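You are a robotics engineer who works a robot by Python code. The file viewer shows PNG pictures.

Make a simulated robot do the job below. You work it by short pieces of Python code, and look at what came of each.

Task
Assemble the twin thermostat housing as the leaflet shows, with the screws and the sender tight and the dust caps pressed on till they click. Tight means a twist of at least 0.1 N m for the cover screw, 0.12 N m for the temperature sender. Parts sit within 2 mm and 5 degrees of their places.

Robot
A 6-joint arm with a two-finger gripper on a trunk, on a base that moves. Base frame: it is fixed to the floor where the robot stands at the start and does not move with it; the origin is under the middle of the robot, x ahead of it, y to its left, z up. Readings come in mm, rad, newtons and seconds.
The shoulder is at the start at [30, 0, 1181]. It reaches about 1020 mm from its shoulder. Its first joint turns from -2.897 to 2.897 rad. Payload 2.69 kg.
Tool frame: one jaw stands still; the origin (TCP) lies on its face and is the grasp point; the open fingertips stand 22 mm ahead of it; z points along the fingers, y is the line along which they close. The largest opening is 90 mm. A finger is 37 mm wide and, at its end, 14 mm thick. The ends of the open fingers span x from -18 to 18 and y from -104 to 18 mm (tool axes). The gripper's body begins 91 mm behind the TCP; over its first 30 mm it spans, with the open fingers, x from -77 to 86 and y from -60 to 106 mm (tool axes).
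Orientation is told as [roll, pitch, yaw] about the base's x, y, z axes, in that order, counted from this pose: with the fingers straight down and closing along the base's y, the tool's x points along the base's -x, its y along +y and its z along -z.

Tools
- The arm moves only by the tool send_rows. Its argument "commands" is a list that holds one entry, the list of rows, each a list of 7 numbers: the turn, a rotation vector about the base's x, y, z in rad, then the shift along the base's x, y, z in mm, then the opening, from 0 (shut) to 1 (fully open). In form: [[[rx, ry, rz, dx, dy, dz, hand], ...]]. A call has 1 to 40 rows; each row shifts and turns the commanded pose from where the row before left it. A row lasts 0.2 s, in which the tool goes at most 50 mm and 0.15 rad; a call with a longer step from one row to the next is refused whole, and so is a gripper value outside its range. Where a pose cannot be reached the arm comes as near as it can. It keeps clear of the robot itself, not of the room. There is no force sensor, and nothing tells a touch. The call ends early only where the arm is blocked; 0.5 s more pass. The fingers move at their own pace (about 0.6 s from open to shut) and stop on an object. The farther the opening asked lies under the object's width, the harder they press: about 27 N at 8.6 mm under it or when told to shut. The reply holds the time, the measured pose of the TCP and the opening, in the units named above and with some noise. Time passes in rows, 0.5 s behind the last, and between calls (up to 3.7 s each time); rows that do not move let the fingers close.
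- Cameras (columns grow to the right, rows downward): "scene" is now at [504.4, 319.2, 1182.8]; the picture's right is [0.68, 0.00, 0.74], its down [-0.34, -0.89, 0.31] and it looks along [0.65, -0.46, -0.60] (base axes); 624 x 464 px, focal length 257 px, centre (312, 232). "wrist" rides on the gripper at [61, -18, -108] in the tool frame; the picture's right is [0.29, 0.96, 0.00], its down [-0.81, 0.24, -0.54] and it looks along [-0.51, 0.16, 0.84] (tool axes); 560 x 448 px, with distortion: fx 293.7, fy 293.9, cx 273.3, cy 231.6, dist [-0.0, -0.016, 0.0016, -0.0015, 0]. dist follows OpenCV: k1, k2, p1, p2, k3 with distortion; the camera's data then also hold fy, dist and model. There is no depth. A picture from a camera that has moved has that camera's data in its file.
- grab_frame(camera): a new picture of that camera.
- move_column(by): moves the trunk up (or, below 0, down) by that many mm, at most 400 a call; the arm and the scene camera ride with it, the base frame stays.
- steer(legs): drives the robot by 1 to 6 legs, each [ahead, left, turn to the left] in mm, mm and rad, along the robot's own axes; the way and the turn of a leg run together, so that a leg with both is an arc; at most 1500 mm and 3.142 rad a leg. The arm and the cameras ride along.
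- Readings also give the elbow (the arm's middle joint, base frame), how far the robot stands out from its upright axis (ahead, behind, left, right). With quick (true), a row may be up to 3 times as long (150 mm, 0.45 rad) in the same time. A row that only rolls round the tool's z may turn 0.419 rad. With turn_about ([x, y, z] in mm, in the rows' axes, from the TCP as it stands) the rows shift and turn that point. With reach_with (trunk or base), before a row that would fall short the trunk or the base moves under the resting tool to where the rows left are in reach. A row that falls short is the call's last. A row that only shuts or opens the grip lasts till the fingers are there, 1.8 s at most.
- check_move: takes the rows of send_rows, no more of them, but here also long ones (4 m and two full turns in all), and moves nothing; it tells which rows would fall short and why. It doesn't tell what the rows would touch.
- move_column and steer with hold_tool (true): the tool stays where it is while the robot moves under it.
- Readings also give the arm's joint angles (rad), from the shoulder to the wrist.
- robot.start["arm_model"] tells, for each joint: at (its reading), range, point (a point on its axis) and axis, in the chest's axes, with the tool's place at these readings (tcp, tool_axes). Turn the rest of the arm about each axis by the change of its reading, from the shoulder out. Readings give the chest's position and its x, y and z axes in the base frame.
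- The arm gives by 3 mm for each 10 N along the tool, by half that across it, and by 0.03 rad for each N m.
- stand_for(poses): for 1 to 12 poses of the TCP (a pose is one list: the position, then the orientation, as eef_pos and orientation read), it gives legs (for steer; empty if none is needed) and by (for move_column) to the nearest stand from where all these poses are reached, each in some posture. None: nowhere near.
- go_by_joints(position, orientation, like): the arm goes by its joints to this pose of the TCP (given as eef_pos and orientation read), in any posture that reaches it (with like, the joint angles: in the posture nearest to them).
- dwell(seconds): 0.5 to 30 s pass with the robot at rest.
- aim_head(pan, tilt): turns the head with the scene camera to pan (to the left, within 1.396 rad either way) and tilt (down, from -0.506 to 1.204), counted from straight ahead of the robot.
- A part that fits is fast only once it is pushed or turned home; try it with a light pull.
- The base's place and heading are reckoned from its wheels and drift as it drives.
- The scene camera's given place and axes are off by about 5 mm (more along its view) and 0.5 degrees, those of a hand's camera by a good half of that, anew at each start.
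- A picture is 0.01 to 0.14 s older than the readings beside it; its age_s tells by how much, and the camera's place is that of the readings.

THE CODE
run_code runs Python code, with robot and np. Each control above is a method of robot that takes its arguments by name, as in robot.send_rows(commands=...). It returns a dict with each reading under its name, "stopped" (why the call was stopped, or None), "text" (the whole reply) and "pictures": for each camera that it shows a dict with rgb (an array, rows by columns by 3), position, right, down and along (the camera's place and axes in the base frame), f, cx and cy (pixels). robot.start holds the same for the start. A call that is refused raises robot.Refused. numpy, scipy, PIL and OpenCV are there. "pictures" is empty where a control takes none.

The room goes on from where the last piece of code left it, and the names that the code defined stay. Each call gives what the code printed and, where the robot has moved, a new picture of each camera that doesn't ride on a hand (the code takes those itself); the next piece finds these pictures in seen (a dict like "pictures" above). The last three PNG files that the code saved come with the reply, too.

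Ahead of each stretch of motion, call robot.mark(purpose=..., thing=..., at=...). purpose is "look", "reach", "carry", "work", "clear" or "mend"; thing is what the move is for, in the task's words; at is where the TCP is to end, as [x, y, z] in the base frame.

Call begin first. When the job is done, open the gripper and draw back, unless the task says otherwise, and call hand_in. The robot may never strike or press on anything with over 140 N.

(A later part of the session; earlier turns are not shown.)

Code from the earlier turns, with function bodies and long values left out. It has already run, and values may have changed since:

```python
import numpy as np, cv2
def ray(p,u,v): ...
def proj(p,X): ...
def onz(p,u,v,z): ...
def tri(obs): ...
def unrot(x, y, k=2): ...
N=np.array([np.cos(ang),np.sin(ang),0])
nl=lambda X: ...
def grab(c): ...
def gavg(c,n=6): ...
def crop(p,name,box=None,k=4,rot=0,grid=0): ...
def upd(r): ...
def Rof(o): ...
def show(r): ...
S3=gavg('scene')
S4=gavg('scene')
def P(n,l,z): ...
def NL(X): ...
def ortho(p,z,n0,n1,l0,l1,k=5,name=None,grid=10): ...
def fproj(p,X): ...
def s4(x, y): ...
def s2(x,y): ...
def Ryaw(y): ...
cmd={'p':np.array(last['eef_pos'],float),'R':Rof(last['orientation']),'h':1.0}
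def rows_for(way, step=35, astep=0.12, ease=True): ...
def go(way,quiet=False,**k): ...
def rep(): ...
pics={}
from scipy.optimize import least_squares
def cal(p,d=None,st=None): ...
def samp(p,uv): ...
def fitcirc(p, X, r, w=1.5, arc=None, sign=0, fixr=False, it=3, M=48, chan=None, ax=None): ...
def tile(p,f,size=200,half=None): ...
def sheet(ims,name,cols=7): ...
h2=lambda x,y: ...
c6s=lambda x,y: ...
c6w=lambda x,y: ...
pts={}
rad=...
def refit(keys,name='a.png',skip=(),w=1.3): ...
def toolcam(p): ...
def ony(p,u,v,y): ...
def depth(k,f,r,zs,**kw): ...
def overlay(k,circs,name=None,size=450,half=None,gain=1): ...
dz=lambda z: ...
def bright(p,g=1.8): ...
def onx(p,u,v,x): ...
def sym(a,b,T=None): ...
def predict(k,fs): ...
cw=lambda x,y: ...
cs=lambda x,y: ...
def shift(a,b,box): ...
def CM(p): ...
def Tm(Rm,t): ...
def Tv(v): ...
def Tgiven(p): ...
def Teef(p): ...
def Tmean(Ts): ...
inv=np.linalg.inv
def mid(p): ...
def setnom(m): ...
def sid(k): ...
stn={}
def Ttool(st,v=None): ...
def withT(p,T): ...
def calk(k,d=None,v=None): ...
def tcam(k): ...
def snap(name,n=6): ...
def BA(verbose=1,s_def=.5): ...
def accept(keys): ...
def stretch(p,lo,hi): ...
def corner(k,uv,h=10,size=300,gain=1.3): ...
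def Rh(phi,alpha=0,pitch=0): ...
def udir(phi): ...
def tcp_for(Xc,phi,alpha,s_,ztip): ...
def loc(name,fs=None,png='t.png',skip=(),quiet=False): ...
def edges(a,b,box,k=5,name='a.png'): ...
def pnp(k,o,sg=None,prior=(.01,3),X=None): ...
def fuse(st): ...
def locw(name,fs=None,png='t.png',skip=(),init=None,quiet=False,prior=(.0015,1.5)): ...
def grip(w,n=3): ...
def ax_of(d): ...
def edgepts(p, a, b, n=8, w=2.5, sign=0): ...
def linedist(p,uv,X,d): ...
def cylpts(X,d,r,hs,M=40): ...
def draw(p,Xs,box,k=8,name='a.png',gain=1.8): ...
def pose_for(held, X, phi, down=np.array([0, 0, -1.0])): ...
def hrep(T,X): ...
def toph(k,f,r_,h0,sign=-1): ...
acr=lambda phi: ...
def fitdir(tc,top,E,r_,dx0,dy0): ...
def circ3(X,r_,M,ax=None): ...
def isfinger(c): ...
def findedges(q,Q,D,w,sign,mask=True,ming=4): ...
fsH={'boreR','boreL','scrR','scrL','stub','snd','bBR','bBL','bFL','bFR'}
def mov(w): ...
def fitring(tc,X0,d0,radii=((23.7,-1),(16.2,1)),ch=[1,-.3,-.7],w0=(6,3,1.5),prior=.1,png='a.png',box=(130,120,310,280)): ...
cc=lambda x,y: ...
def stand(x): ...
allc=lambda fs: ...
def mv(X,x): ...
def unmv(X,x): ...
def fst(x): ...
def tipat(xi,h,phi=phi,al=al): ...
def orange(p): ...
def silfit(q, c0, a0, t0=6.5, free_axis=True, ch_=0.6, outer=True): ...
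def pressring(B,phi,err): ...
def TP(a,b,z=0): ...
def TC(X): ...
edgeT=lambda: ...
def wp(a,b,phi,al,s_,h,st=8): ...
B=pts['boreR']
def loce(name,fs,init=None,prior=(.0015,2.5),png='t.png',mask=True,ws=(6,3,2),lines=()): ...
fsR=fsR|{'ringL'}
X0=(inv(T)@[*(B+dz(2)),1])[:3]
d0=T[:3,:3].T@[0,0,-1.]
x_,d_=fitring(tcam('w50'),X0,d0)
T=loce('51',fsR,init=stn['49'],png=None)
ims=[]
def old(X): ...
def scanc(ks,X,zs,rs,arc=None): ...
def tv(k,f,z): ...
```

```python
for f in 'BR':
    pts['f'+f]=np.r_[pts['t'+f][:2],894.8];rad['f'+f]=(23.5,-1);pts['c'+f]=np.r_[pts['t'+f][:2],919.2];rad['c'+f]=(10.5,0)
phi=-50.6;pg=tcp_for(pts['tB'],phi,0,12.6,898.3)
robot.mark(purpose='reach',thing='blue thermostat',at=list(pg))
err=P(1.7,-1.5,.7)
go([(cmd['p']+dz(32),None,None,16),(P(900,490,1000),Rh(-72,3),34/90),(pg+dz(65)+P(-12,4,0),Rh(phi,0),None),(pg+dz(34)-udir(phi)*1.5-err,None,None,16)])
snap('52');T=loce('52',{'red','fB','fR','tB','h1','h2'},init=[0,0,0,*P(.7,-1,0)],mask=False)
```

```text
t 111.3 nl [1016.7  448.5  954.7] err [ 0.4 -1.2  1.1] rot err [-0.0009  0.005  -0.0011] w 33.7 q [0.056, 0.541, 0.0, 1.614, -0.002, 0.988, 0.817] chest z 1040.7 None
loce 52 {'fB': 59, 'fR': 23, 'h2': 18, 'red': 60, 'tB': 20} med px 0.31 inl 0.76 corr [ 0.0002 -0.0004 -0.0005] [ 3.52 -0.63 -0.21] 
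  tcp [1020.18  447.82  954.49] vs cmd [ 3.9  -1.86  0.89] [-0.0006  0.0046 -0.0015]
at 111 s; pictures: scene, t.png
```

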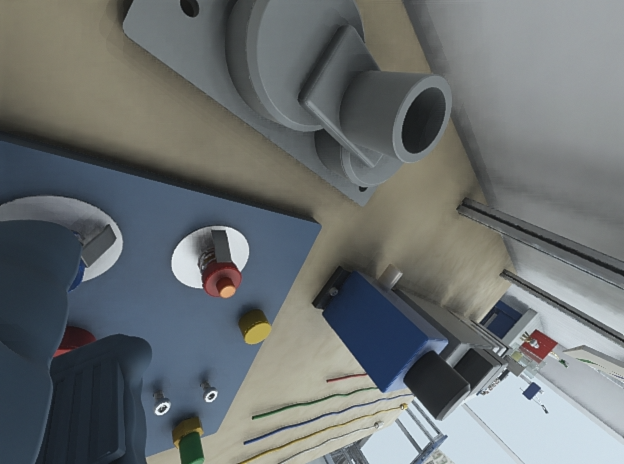

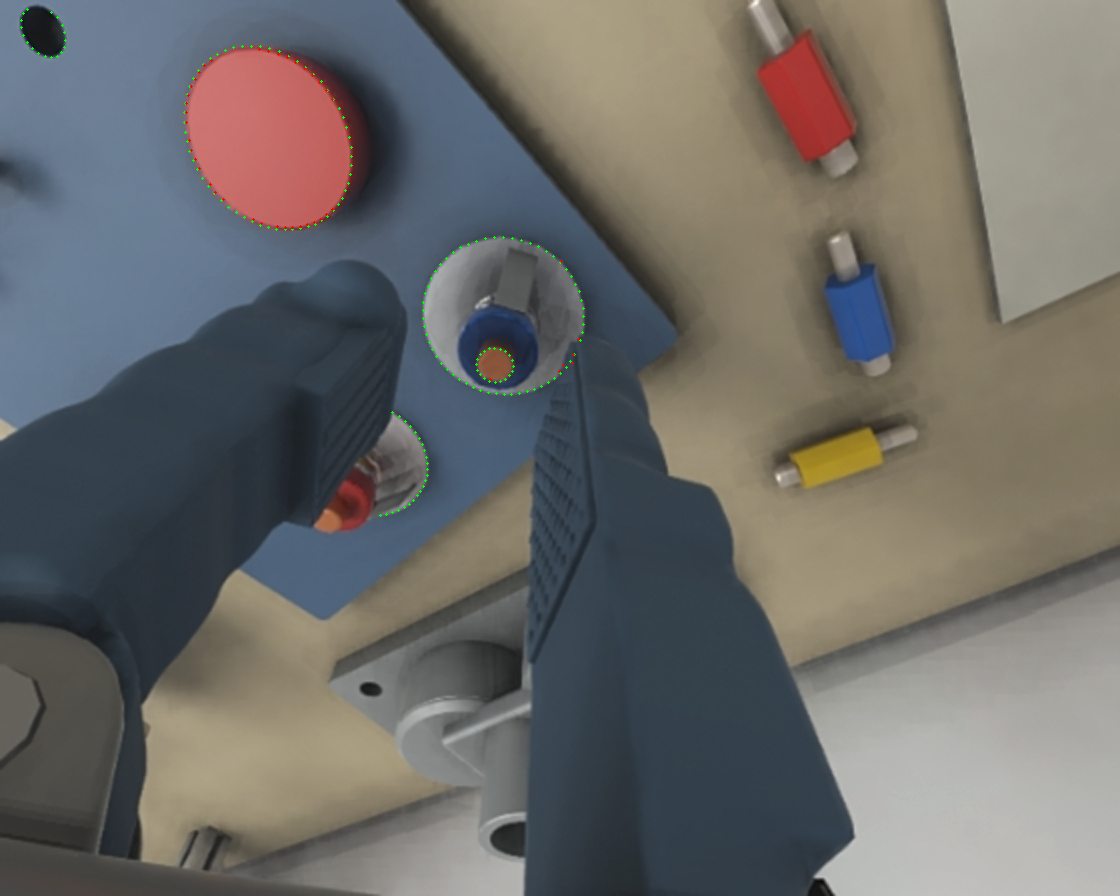

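```python
err=T[:3,3]-cmd['p']
go([(pg+dz(6)-udir(phi)*1.0-err,None,None,10),(pg-err,None,None,4)],ease=False)
snap('53');T=loce('53',{'red','fB','fR','tB'},init=stn['52'],mask=False,png=None)
print('collar top in tool',(inv(T)@[*pts['cB'],1])[:3].round(2))
crop(pics['w53'],'a.png',(170,110,340,280),k=5)
```

```text
t 112.7 nl [1014.9  447.3  921. ] err [ 2.  -1.7  1.6] rot err [-0.0009  0.005  -0.0011] w 33.7 q [0.058, 0.576, 0.0, 1.656, -0.002, 0.911, 0.815] chest z 1040.7 None
loce 53 {'fB': 40, 'fR': 29, 'red': 60, 'tB': 20} med px 0.45 inl 0.56 corr [-0.      0.0002 -0.0012] [1.98 0.28 0.89] 
  tcp [1016.9   447.63  921.89] vs cmd [ 3.98 -1.46  2.48] [-0.0009  0.0052 -0.0022]
collar top in tool [ -0.29 -12.9    2.75]
at 113 s; pictures: scene, a.png
```

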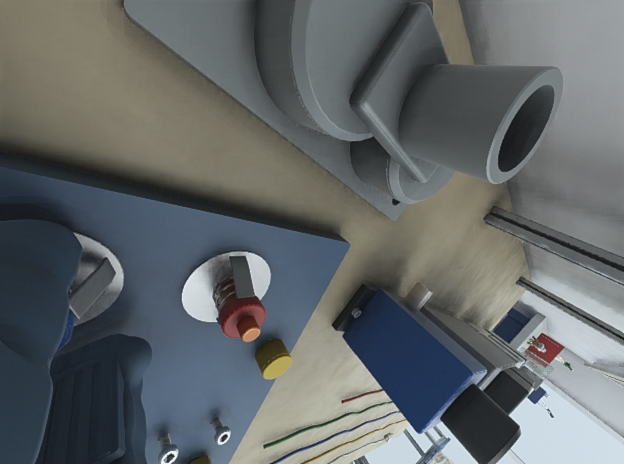

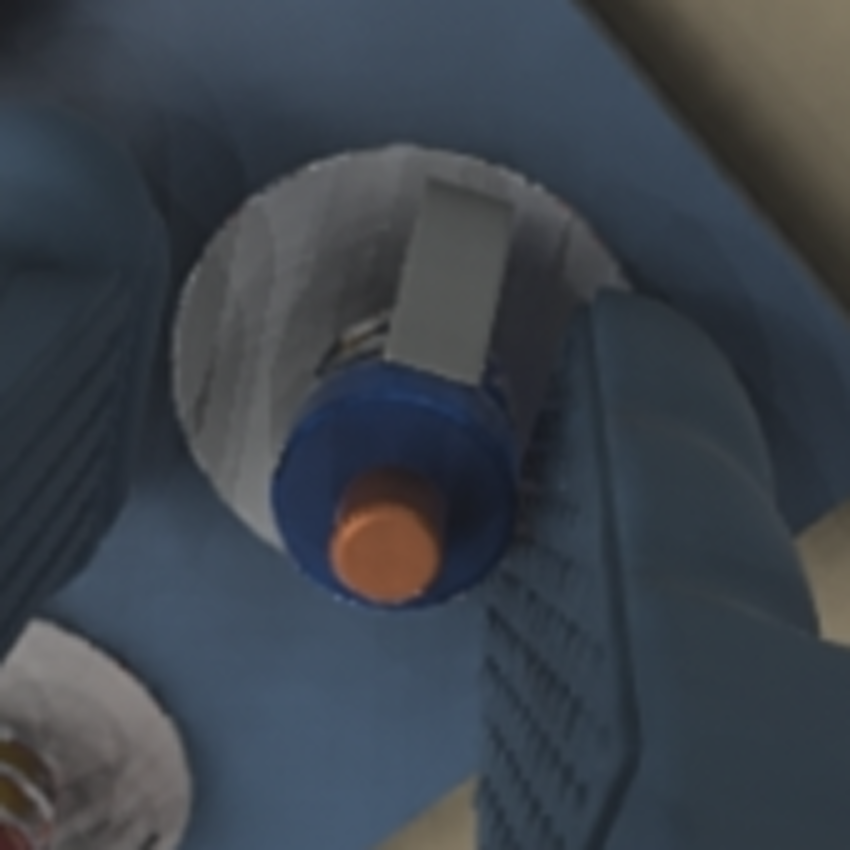

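```python
go([(cmd['p']-dz(2)+.4*udir(phi),None,26/90)],ease=False,quiet=True);grip(15.5,1)
snap('54');T=loce('54',{'red','fR'},init=stn['53'],mask=False,png=None)
robot.mark(purpose='carry',thing='blue thermostat',at=list(pts['boreL']+dz(30)+12*N))
go([(cmd['p']+dz(12),None,None,4),(cmd['p']+dz(60)-8*N,None,None,24)],ease=False)
snap('55',12);crop(pics['w55'],'a.png',(170,110,340,280),k=5);crop(pics['w54'],'b.png',(170,110,340,280),k=5)
```

```text
t 114.0 nl [1012.2  447.5  917.5] err [-0.4 -1.3  0.1] rot err [ 0.0032  0.0001 -0.0001] w 19.5 q [0.061, 0.576, 0.0, 1.667, 0.005, 0.897, 0.806] chest z 1040.7 None
loce 54 {'fR': 20, 'red': 60} med px 0.41 inl 0.60 corr [ 0.0002  0.0004 -0.0005] [3.84 0.3  2.41] 
  tcp [1016.08  447.81  919.91] vs cmd [ 3.47 -1.02  2.5 ] [ 0.0034  0.0006 -0.0005]
t 115.7 nl [1005.8  446.   979.3] err [ 1.2 -2.8  1.9] rot err [-0.0003  0.0063  0.0009] w 19.2 q [0.061, 0.487, 0.0, 1.632, -0.002, 1.023, 0.813] chest z 1040.6 None
at 116 s; pictures: scene, a.png, b.png
```

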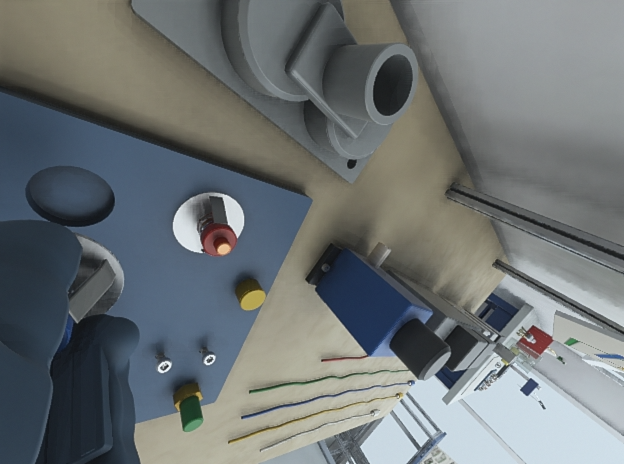

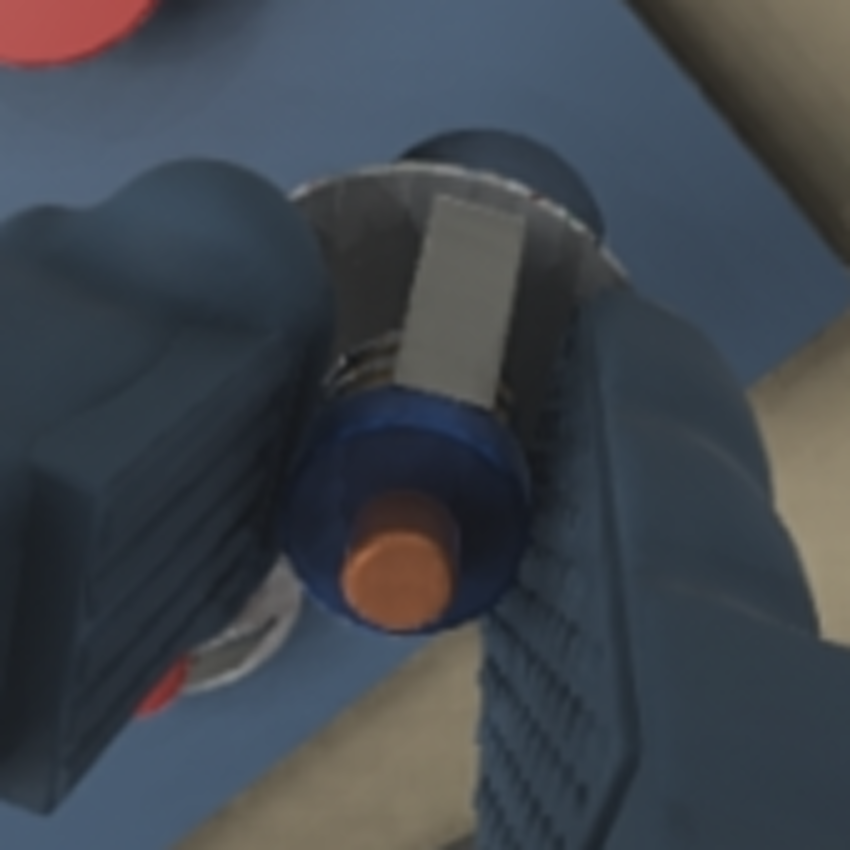

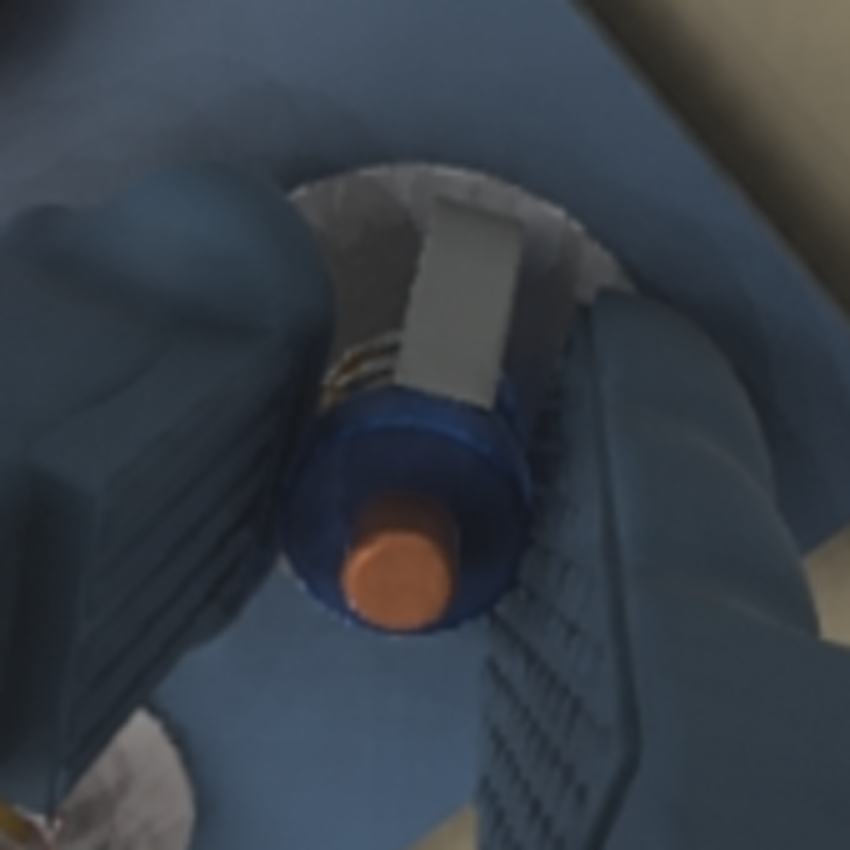

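```python
def fitbody(tc,X0,d0,circs,ws=(4,2,1.5),prior=(1.5,.02),png='a.png',box=(190,120,330,260),k=6,img=None):
    # circs: (offset along d, radius, sign, arc in degrees from tool +x towards +y, or None)
    x=np.r_[X0,d0[0]/d0[2],d0[1]/d0[2]];x0=x.copy()
    def mk(x,c):
        d=np.array([x[3],x[4],1]);d/=np.linalg.norm(d);e1,e2=ax_of(d)
        th=np.radians(np.linspace(*(c[3] or (0,350)),36));D=np.cos(th)[:,None]*e1+np.sin(th)[:,None]*e2
        return x[:3]+c[0]*d+c[1]*D,D
    for w in ws:
        S=[]
        for c in circs:
            Q,D=mk(x,c);S.append((c,*findedges(img or tc,Q,D,w,c[2],False,ming=2.5)))
        raw=lambda x:np.concatenate([((fproj(tc,mk(x,c)[0])-E)*nn).sum(1)[ok] for c,E,nn,ok in S]);cc_=.5 if w<3 else 1.5
        def res(x):
            r_=raw(x);return np.r_[np.sign(r_)*cc_*np.sqrt(np.log1p((r_/cc_)**2))/.6,(x[2]-x0[2])/prior[0],(x[3:]-x0[3:])/prior[1]]
        so=least_squares(res,x);x=so.x
    d=np.array([x[3],x[4],1]);d/=np.linalg.norm(d);sd=np.sqrt(np.diag(inv(so.jac.T@so.jac)))
    print('body',x[:3].round(2),d.round(3),'sd',sd.round(3),'med',np.median(np.abs(raw(x))).round(2),len(so.fun))
    if png: draw(tc,[np.vstack([mk(x,c)[0] for c in circs])],box,k,png,1.6)
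    return x[:3],d
TH=[(0,4.5,0,None),(8,10.5,0,(110,250)),(32.4,23.5,0,(-38,40))]
T54=Ttool('54');X0=(inv(T54)@[*pts['tB'],1])[:3];d0=T54[:3,:3].T@[0,0,-1.];print(X0,d0)
fitbody(tcam('w53'),(inv(Ttool('53'))@[*pts['tB'],1])[:3],d0,[TH[0],(8,10.5,0,(110,270)),(32.4,23.5,0,(-130,40))],png=None)
tt,td=fitbody(tcam('w55'),X0+[0,.7,0],d0,TH,prior=(.7,.01))
q=calk('s55');Xp=onz(q,70,196,893);F=fitcirc(q,Xp,16.5,w=2,sign=0,arc=None);print('pocket r',F['r'])
sheet([overlay('s55',[(F['X']-dz(h),F['r']) for h in(0,4,6)],size=600,gain=2)],'b.png',1)
```

```text
[ -0.90418052 -12.38872352  -7.34297954] [-0.00334324 -0.00068253  0.99999418]
body [ -0.3  -12.52  -5.31] [ 0.015 -0.004  1.   ] sd [0.239 0.073 0.336 0.006 0.004] med 0.27 111
body [ -0.35 -11.28  -8.74] [0.013 0.006 1.   ] sd [0.196 0.075 0.272 0.005 0.005] med 0.21 110
pocket r 16.87793889008087
at 116 s; pictures: a.png, b.png
```

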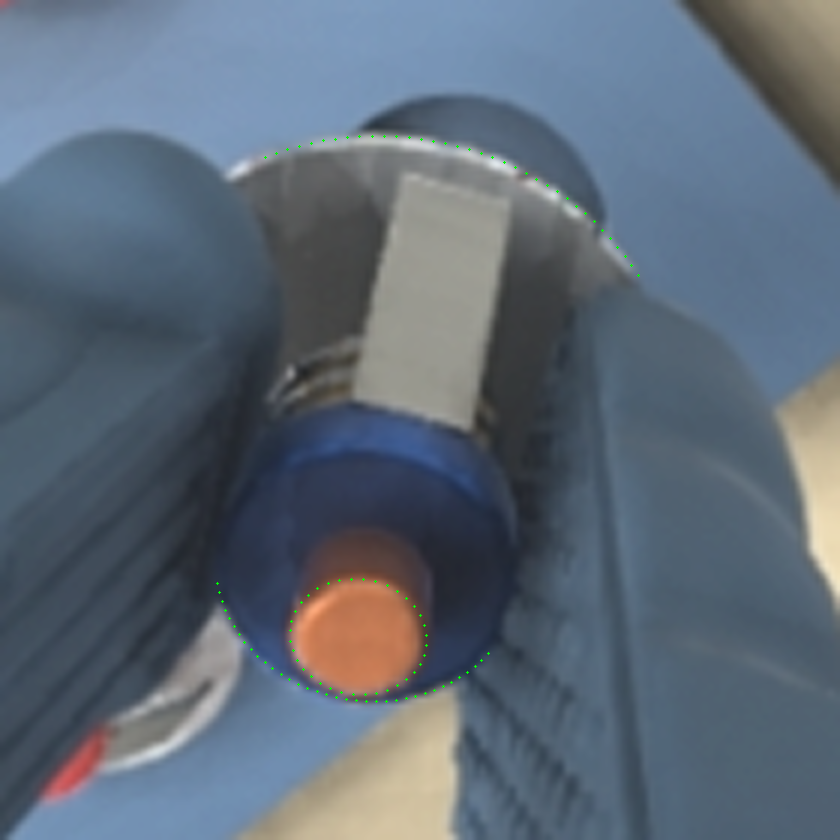

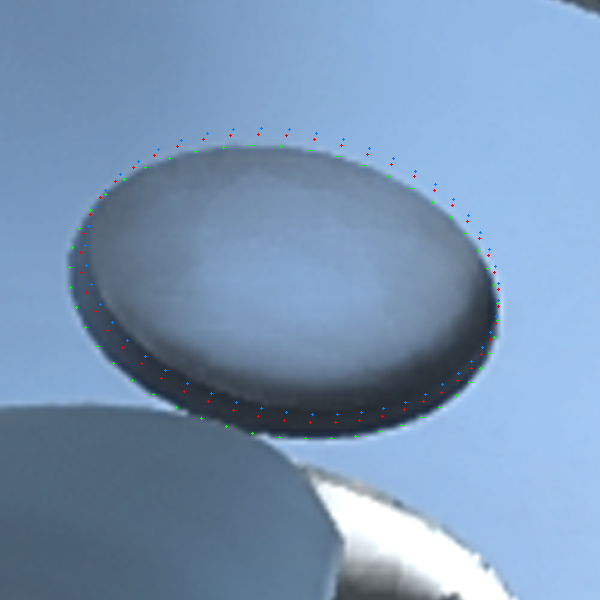

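```python
HA=np.degrees(np.arctan2(*(NL(pts['boreL']-pts['boreR'])[[1,0]])));print('housing axis',HA)
held={'X':np.array([-.15,-11.1,25.4]),'d':np.array([0,.004,1.])}   # underside of the flange
B=pts['boreL']+dz(2.6);phi=HA-180
pp,Rp=pose_for(held,B+dz(13),phi);err=P(1.8,-2.4,1.5)
go([(P(905,520,1000),Rh(-70,0),None),(pp-err+dz(22)+P(6,-25,0),Rp,None),(pp-err,None,None,10)])
fsR=(fsH|{'dowLt','dowRt','ringR'})-{'boreL','boreR'}
snap('56');T=loce('56',fsR,init=stn['40']);e=hrep(T,B)
fitbody(tcam('w56'),tt,td,TH,prior=(.7,.01),png=None);
```

```text
housing axis 88.21629824961386
t 119.8 nl [834.7 677.3 971.3] err [ 0.6 -0.5  1.2] rot err [-0.0014  0.0079  0.0047] w 19.2 q [-0.457, 0.23, 0.0, 2.059, 0.0, 0.86, 2.044] chest z 1039.7 None
loce 56 {'bBL': 20, 'dowLt': 15, 'dowRt': 13, 'ringR': 51, 'scrL': 20, 'scrR': 20, 'snd': 24} med px 0.20 inl 0.77 corr [0.0014 0.0002 0.0001] [ 1.17 -1.44 -0.43] 
  tcp [835.84 675.91 970.87] vs cmd [ 1.74 -1.91  0.74] [0.0001 0.0081 0.0049]
held point - target [-0.26  0.37 12.32] axis [-0.008 -0.002 -1.   ]
body [ -0.23 -11.24  -8.97] [ 0.015 -0.002  1.   ] sd [0.193 0.085 0.277 0.005 0.005] med 0.15 111
at 120 s; pictures: scene, t.png
```

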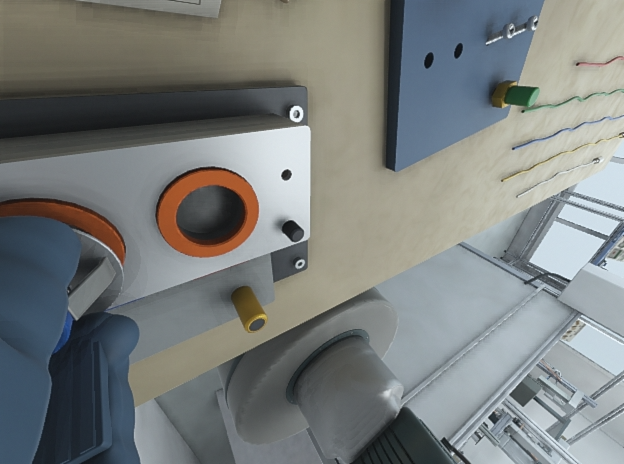

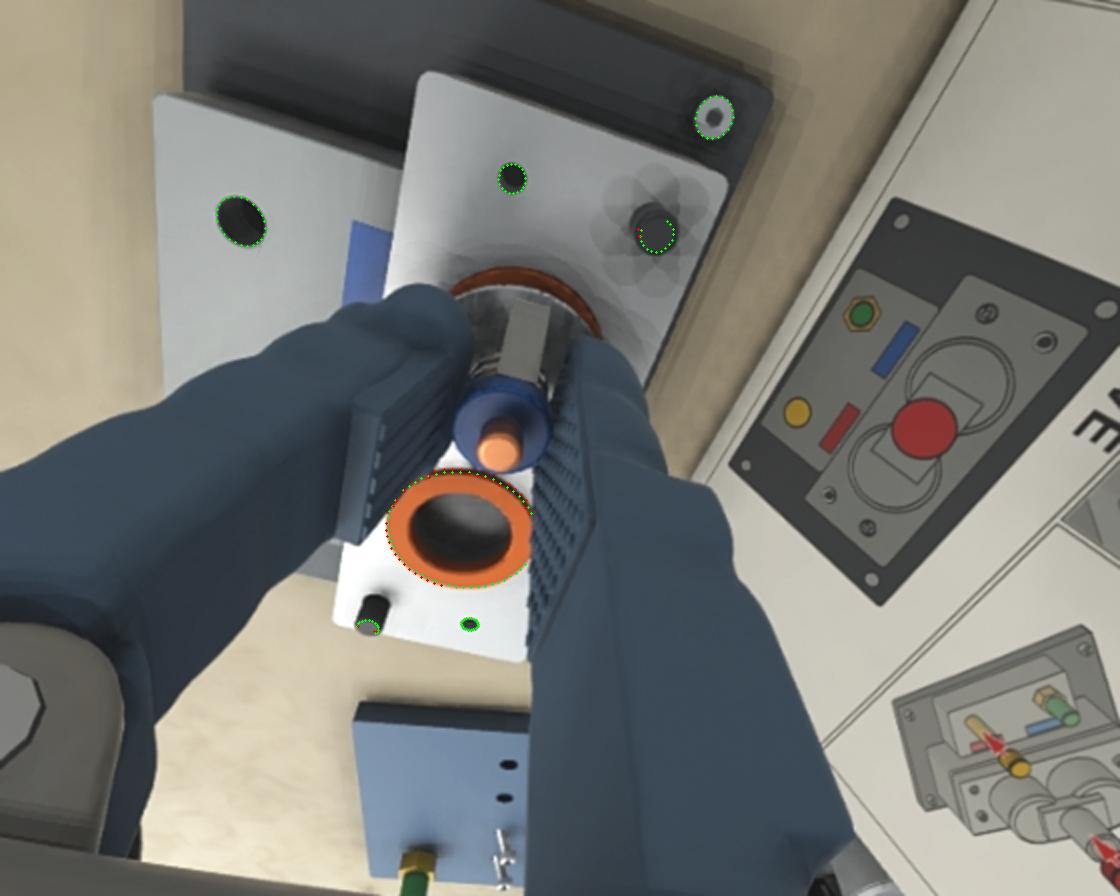

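```python
p0=cmd['p']-e+P(0,-.1,0)
go([(p0+dz(9.5),None,None,3),(p0+dz(-2),None,None,2.3)],ease=False)
snap('57');T=loce('57',fsR-{'ringR'},init=stn['56'],png=None);e=hrep(T,B)
x_,d_=fitbody(tcam('w57'),tt,td,TH,prior=(.7,.01));print('pin top',NL((T@[*x_,1])[:3]-pts['boreL']).round(2))
```

```text
t 121.3 nl [836.  675.7 957.4] err [ 1.6 -1.7  1.6] rot err [-0.0014  0.0079  0.0047] w 19.2 q [-0.456, 0.253, 0.0, 2.072, 0.002, 0.827, 2.042] chest z 1039.7 None
loce 57 {'bBL': 20, 'dowLt': 13, 'dowRt': 12, 'scrL': 20, 'scrR': 20, 'snd': 24} med px 0.11 inl 0.98 corr [0.0013 0.0004 0.0001] [ 0.41 -0.52  0.06] 
  tcp [836.38 675.15 957.46] vs cmd [ 2.02 -2.2   1.65] [-0.0001  0.0083  0.0048]
held point - target [ 0.28 -0.39 -1.08] axis [-0.008 -0.003 -1.   ]
body [ -1.21 -11.05  -8.69] [0.043 0.002 0.999] sd [0.21  0.073 0.27  0.006 0.005] med 0.22 111
pin top [ 0.71 -1.36 35.6 ]
at 121 s; pictures: scene, a.png
```

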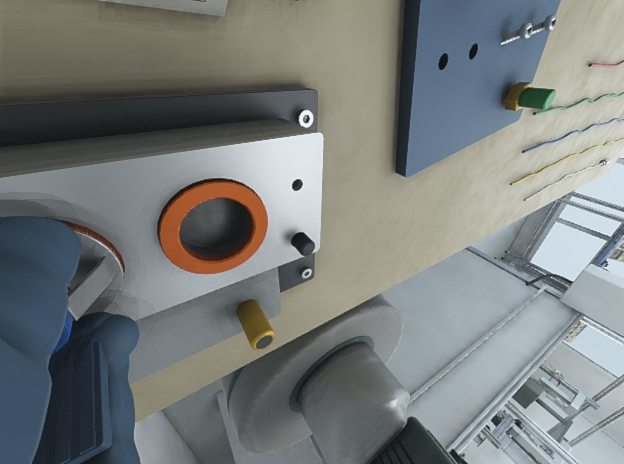

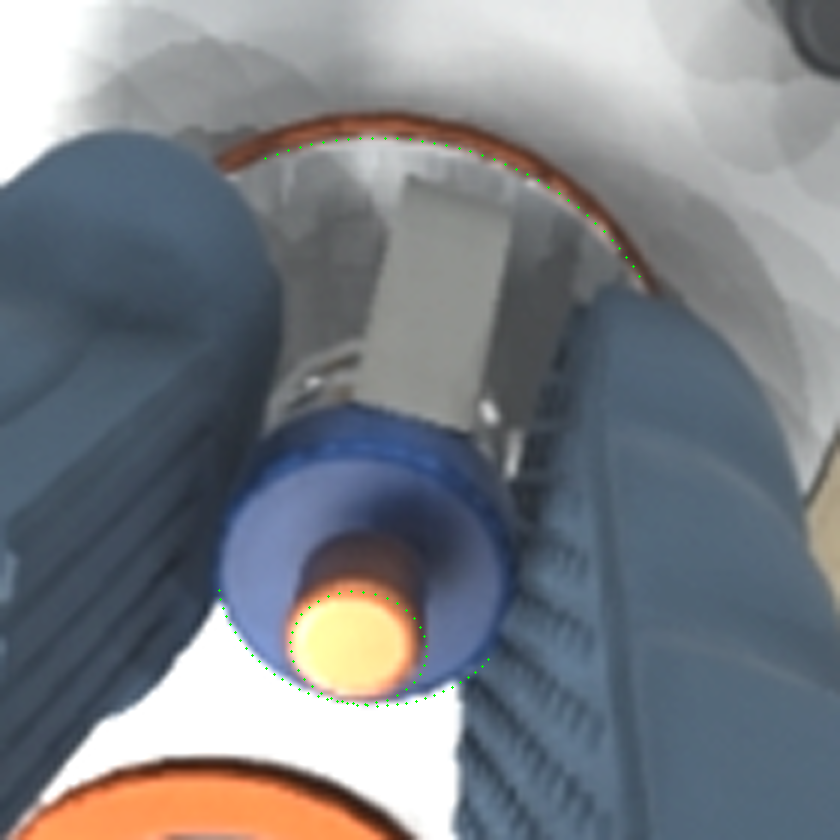

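```python
robot.mark(purpose='work',thing='blue thermostat',at=list(T[:3,3]))
go([(cmd['p']-dz(2.5),None,None,1.3)],ease=False)
snap('58');T=loce('58',fsR-{'ringR'},init=stn['57'],png=None);e=hrep(T,B)
robot.mark(purpose='clear',thing='blue thermostat',at=list(T[:3,3]+dz(45)))
go([(cmd['p']+dz(3),None,None,3)],ease=False,quiet=True);grip(34,1)
go([(cmd['p']-1.5*udir(phi)+dz(2),None,None,3),(cmd['p']-2.5*udir(phi)+dz(44),None,None,15)],ease=False)
snap('59');T=loce('59',fsR-{'ringR'},init=stn['57'],png=None)
X0=(inv(T)@[*(pts['boreL']+dz(35.8)),1])[:3];d0=T[:3,:3].T@[0,0,-1.]
x_,d_=fitbody(tcam('w59'),X0,d0,[TH[0],(32.4,23.5,0,(-80,130))],prior=(1,.02),box=(190,100,330,240));print('pin top',NL((T@[*x_,1])[:3]-pts['boreL']).round(2),'flange',NL((T@[*(x_+32.4*d_),1])[:3]-pts['boreL']).round(2))
```

```text
t 121.9 nl [835.3 676.5 956.5] err [ 0.9 -0.9  3.2] rot err [0.0012 0.0091 0.0047] w 19.2 q [-0.454, 0.255, 0.0, 2.072, 0.002, 0.827, 2.04] chest z 1039.7 None
loce 58 {'bBL': 20, 'dowLt': 16, 'dowRt': 12, 'scrL': 20, 'scrR': 20, 'snd': 24} med px 0.14 inl 0.97 corr [0.0004 0.0005 0.    ] [ 1.19 -1.41  0.31] 
  tcp [836.47 675.08 956.81] vs cmd [ 2.1  -2.27  3.5 ] [0.0016 0.0096 0.0048]
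held point - target [ 0.31 -0.44 -1.71] axis [-0.01  -0.002 -1.   ]
t 122.9 nl [835.2 676.4 956.3] err [ 0.9 -1.  -0. ] rot err [-0.0047  0.0017  0.0027] w 34.2 q [-0.457, 0.25, 0.0, 2.077, -0.003, 0.817, 2.046] chest z 1039.6 None
t 124.2 nl [ 839.2  676.8 1003.5] err [ 2.3 -0.4  3.2] rot err [-0.0021  0.0029  0.0047] w 34.2 q [-0.454, 0.192, 0.0, 2.012, -0.003, 0.941, 2.044] chest z 1039.6 None
loce 59 {'bBL': 20, 'dowLt': 12, 'dowRt': 13, 'scrL': 20, 'scrR': 20, 'snd': 24} med px 0.12 inl 0.95 corr [ 0.0006 -0.0002 -0.0004] [ 0.92 -1.33 -1.32] 
  tcp [ 840.09  675.5  1002.18] vs cmd [ 3.23 -1.77  1.86] [-0.0016  0.0027  0.0044]
body [ -1.34 -15.05  37.06] [0.013 0.002 1.   ] sd [0.269 0.098 0.616 0.006 0.004] med 0.18 75
pin top [ 0.08 -1.14 34.53] flange [-0.06 -0.78  2.13]
at 124 s; pictures: scene, a.png
```

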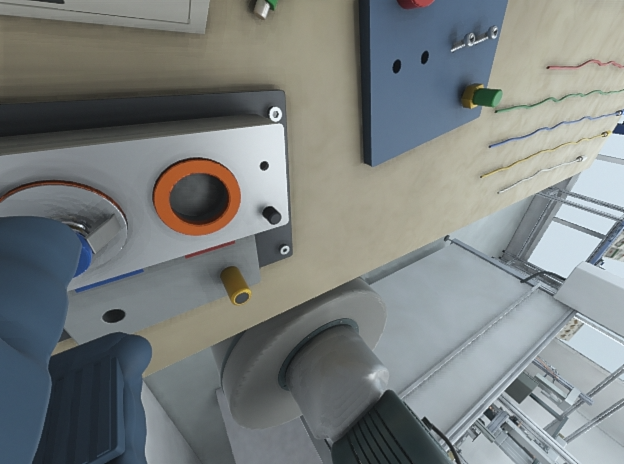

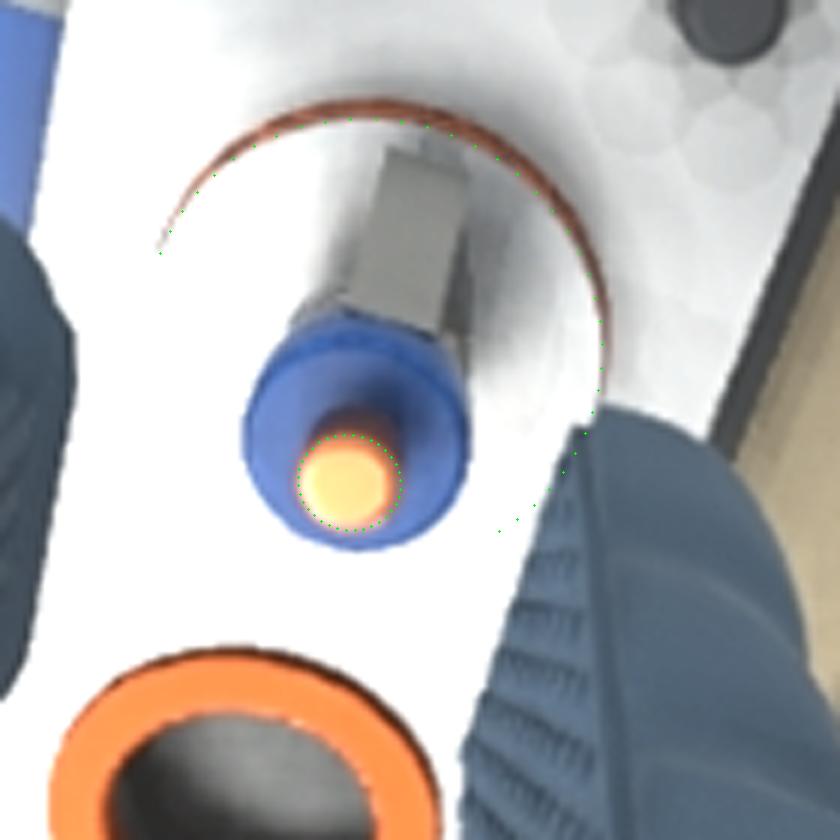

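```python
phi=19.;pg=tcp_for(pts['tR'],phi,0,12.4,896.7)
robot.mark(purpose='reach',thing='red thermostat',at=list(pg))
err=P(3.8,-1.5,1.5)
go([(P(880,520,1010),Rh(-45,0),None),(pg+dz(70)+P(-25,15,0),Rh(phi,0),None),(pg+dz(36)-udir(phi)*1.5-err,None,None,16)],astep=.14)
pts['pB']=np.r_[pts['tB'][:2],893.];rad['pB']=(16.6,0)
snap('60');T=loce('60',{'red','fR','tR','yel'},init=[0,0,0,*P(3,0,0)],mask=False)
```

```text
t 129.2 nl [1010.9  382.4  952.9] err [ 0.5 -1.9 -0.3] rot err [-0.004   0.003  -0.0008] w 34.2 q [0.169, 0.546, 0.0, 1.607, -0.003, 0.984, -0.511] chest z 1041.4 None
loce 60 {'fR': 53, 'red': 60, 'tR': 20, 'yel': 25} med px 0.17 inl 0.96 corr [0.0005 0.0001 0.    ] [2.57 0.78 0.25] 
  tcp [1013.51  383.18  953.15] vs cmd [ 3.12 -1.14 -0.05] [-0.0035  0.0031 -0.0008]
at 129 s; pictures: scene, t.png
```

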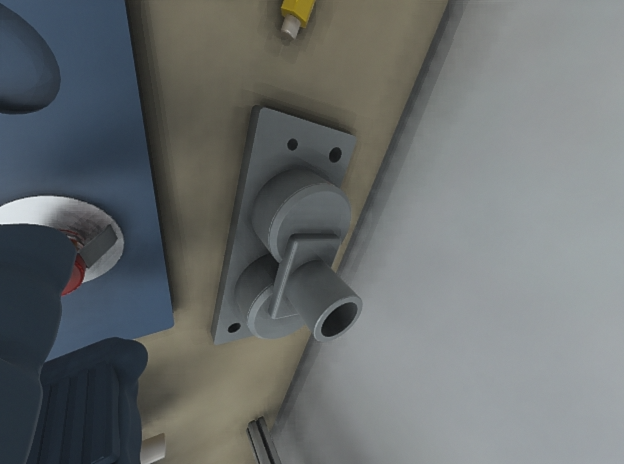

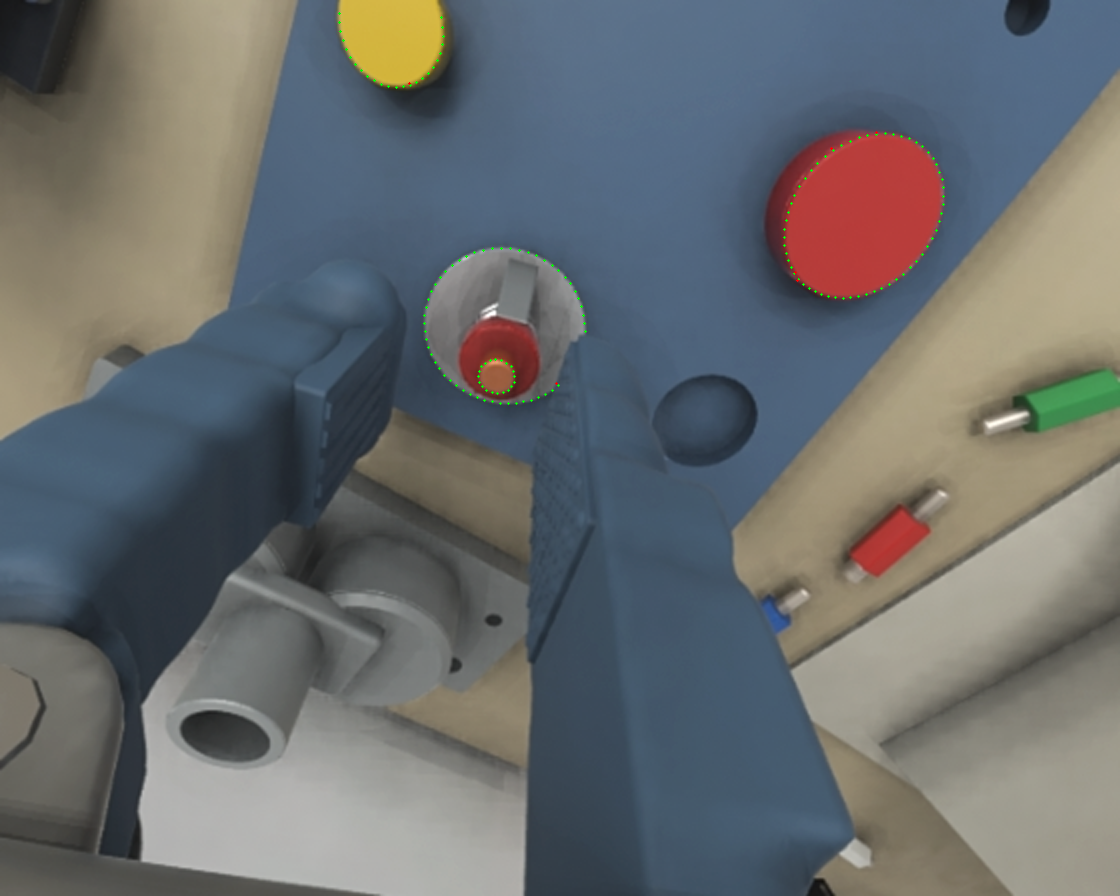

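```python
err=T[:3,3]-cmd['p']+dz(.7)
go([(pg+dz(6)-udir(phi)*1.0-err,None,None,10),(pg-err,None,26/90,3.1)],ease=False)
snap('61');T=loce('61',{'red','fR','tR'},init=stn['60'],mask=False,png=None)
X0=(inv(T)@[*pts['tR'],1])[:3];print('pin top in tool',X0.round(2))
if abs(X0[2]+8.3)<1.6 and abs(X0[1]+12.4)<1.5:
    grip(15.5,1)
    robot.mark(purpose='carry',thing='red thermostat',at=list(pts['boreR']+dz(30)-12*N))
    go([(cmd['p']+dz(12),None,None,4),(cmd['p']+dz(62)-8*N,None,None,25)],ease=False)
    snap('62',12);tt,td=fitbody(tcam('w62'),X0*[1,0,1]+[0,-11.3,0],np.array([0,0,1.]),TH,prior=(.7,.01))
```

```text
t 130.6 nl [1013.1  381.4  918.4] err [ 1.6 -1.1  0.3] rot err [ 0.004  -0.004  -0.0008] w 25.9 q [0.173, 0.592, 0.0, 1.635, 0.003, 0.909, -0.517] chest z 1041.4 None
loce 61 {'fR': 25, 'red': 60, 'tR': 20} med px 0.19 inl 0.85 corr [-0.0005 -0.0002  0.0011] [2.02 0.62 0.03] 
  tcp [1015.17  382.07  918.43] vs cmd [ 3.61 -0.47  0.38] [ 0.0036 -0.0041  0.0003]
pin top in tool [  0.65 -12.84  -8.86]
t 131.1 nl [1012.8  381.5  918. ] err [ 1.2 -1.  -0.1] rot err [ 0.004  -0.002  -0.0008] w 19.5 q [0.173, 0.592, 0.0, 1.635, 0.003, 0.909, -0.518] chest z 1041.4 None
t 132.7 nl [1004.6  380.9  980.6] err [ 1.  -1.6  0.5] rot err [ 0.004  -0.004  -0.0008] w 19.5 q [0.176, 0.501, 0.0, 1.606, 0.003, 1.031, -0.522] chest z 1041.5 None
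body [  0.21 -11.29  -9.08] [ 0.014 -0.008  1.   ] sd [0.186 0.076 0.257 0.005 0.005] med 0.16 111
at 133 s; pictures: scene, a.png
```

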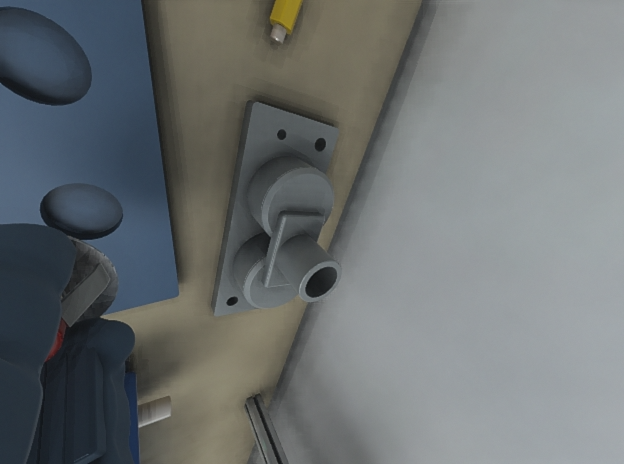

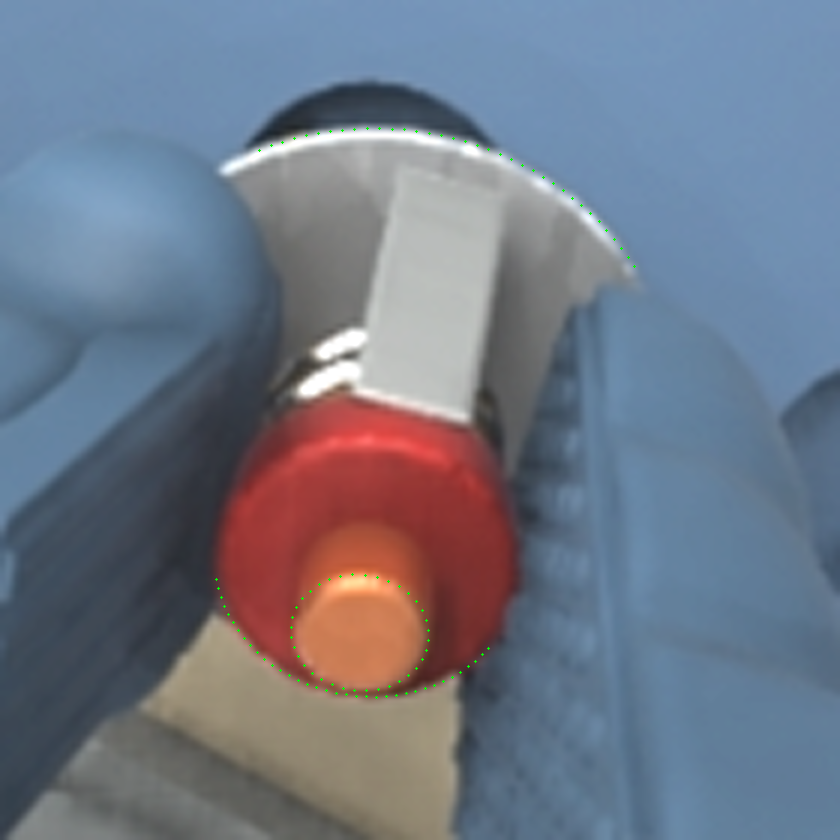

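```python
held={'X':np.array([.55,-11.4,25.1]),'d':np.array([0,-.003,1.])}
B=pts['boreR']+P(-.25,0,1.8);phi=HA
pp,Rp=pose_for(held,B+dz(13),phi);err=P(1.8,-1.5,1.0)
pts['tL']=pts['boreL']+dz(35.5);rad['tL']=(4.5,0)
go([(P(900,490,1002),Rh(55,0),None),(pp-err+dz(22)+P(10,-22,0),Rp,None),(pp-err,None,None,10)])
fsR={'scrR','dowRt','bBR','bFR','stub','snd'}
snap('63');T=loce('63',fsR,init=[0,0,0,*P(1,0,0)]);e=hrep(T,B)
```

```text
t 137.0 nl [810.7 616.  971. ] err [ 1.3 -0.   1.4] rot err [0.0022 0.0003 0.0021] w 19.5 q [-0.34, 0.127, 0.0, 2.199, 0.005, 0.815, -1.215] chest z 1041.5 None
loce 63 {'bBR': 10, 'bFR': 20, 'dowRt': 13, 'scrR': 20, 'stub': 22} med px 0.13 inl 0.99 corr [ 0.0003 -0.001  -0.0017] [-2.36 -1.18  0.44] 
  tcp [808.39 614.84 971.44] vs cmd [-1.03 -1.2   1.82] [ 0.0025 -0.0008  0.0004]
held point - target [-2.83  0.37 13.82] axis [-0.     0.003 -1.   ]
at 137 s; pictures: scene, t.png
```

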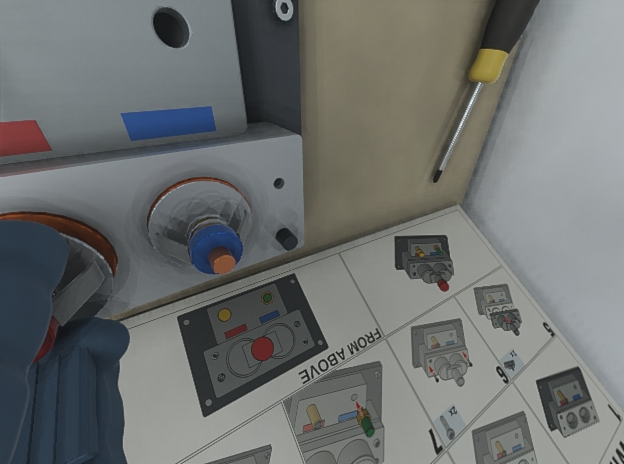

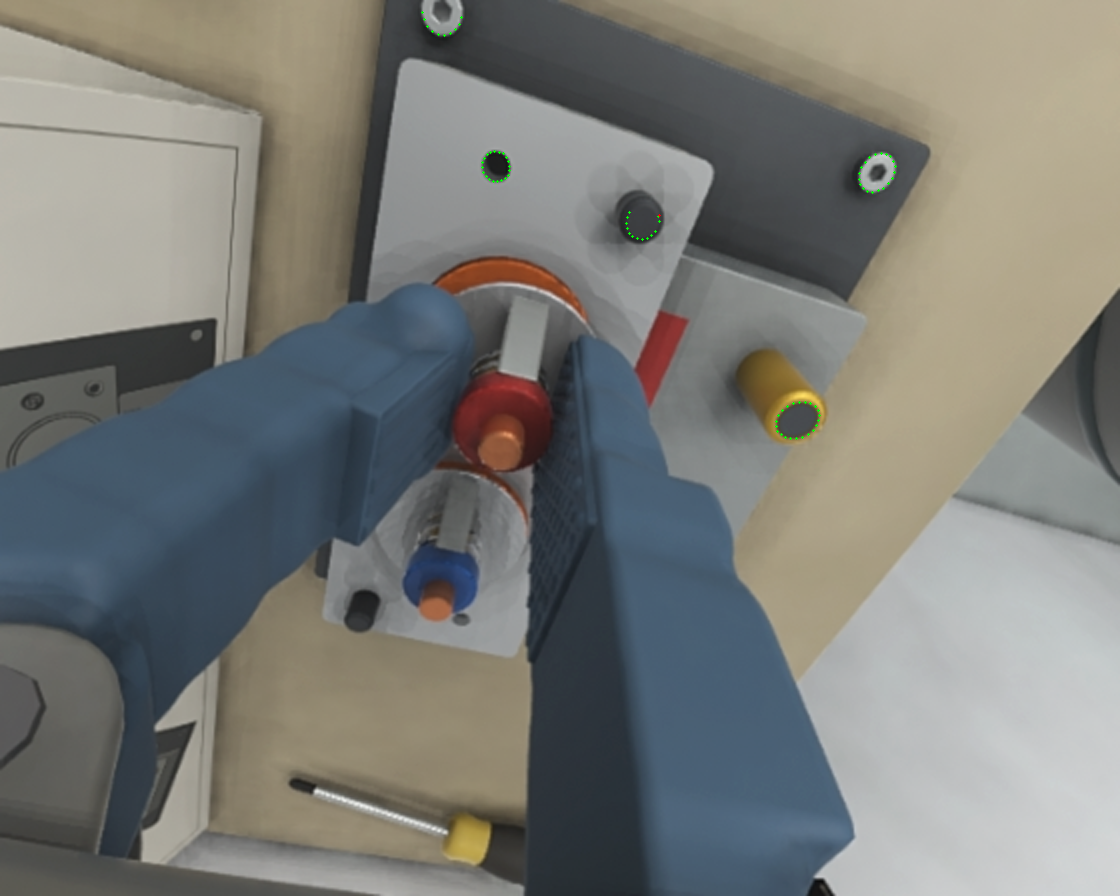

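```python
go([(cmd['p']-e+dz(9.8),None,None,3)],ease=False)
snap('64');T=loce('64',fsR,init=stn['63'],png=None);e=hrep(T,B)
if np.linalg.norm(e[:2])<.9:
    p0=cmd['p']-e;go([(p0+dz(e[2]-.5),None,None),(p0+dz(-1.5),None,None,2.3)],ease=False)
    snap('65');T=loce('65',fsR,init=stn['64'],png=None);e=hrep(T,B)
    x_,d_=fitbody(tcam('w65'),tt,td,TH,prior=(.7,.01));print('pin top',NL((T@[*x_,1])[:3]-pts['boreR']).round(2))
```

```text
t 137.9 nl [813.5 614.5 966.5] err [ 1.2 -1.2  0.9] rot err [0.0022 0.0003 0.0001] w 19.5 q [-0.335, 0.141, 0.0, 2.196, 0.005, 0.805, -1.22] chest z 1041.5 None
loce 64 {'bBR': 13, 'bFR': 20, 'dowRt': 12, 'scrR': 20, 'stub': 22} med px 0.11 inl 0.99 corr [ 0.0001 -0.0011 -0.0001] [-1.79 -1.09  0.64] 
  tcp [811.68 613.4  967.14] vs cmd [-0.58 -2.28  1.54] [ 0.0024 -0.0009  0.0001]
held point - target [ 0.45 -1.08  9.52] axis [ 0.     0.003 -1.   ]
at 138 s; pictures: scene
```

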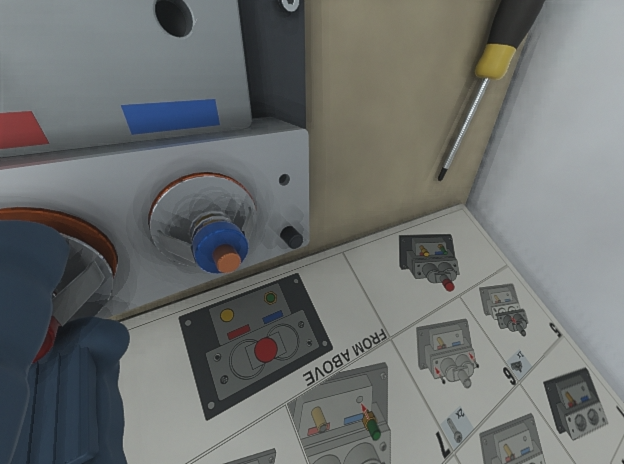

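```python
p0=cmd['p']-e*[.9,.9,1];go([(p0+dz(e[2]-.3),None,None),(p0+dz(-1.5),None,None,2.2)],ease=False)
snap('65');T=loce('65',fsR,init=stn['64'],png=None);e=hrep(T,B)
x_,d_=fitbody(tcam('w65'),tt,td,TH,prior=(.7,.01));print('pin top',NL((T@[*x_,1])[:3]-pts['boreR']).round(2))
```

```text
t 139.4 nl [814.  615.7 957.2] err [ 2.2 -0.9  2.6] rot err [ 0.0027 -0.0042  0.0001] w 19.2 q [-0.339, 0.157, 0.0, 2.208, 0.003, 0.775, -1.216] chest z 1041.6 None
loce 65 {'bBR': 10, 'bFR': 20, 'dowRt': 12, 'scrR': 20, 'stub': 22} med px 0.13 inl 1.00 corr [-0.0002 -0.0008 -0.    ] [-2.43 -0.77  0.49] 
  tcp [811.58 614.95 957.69] vs cmd [-0.27 -1.7   3.11] [ 0.0025 -0.005   0.0001]
held point - target [0.45 0.51 0.11] axis [ 0.004  0.004 -1.   ]
body [ -0.09 -11.25  -8.88] [0.023 0.002 1.   ] sd [0.193 0.075 0.276 0.005 0.005] med 0.25 111
pin top [ 0.04  1.02 35.9 ]
at 139 s; pictures: scene, a.png
```

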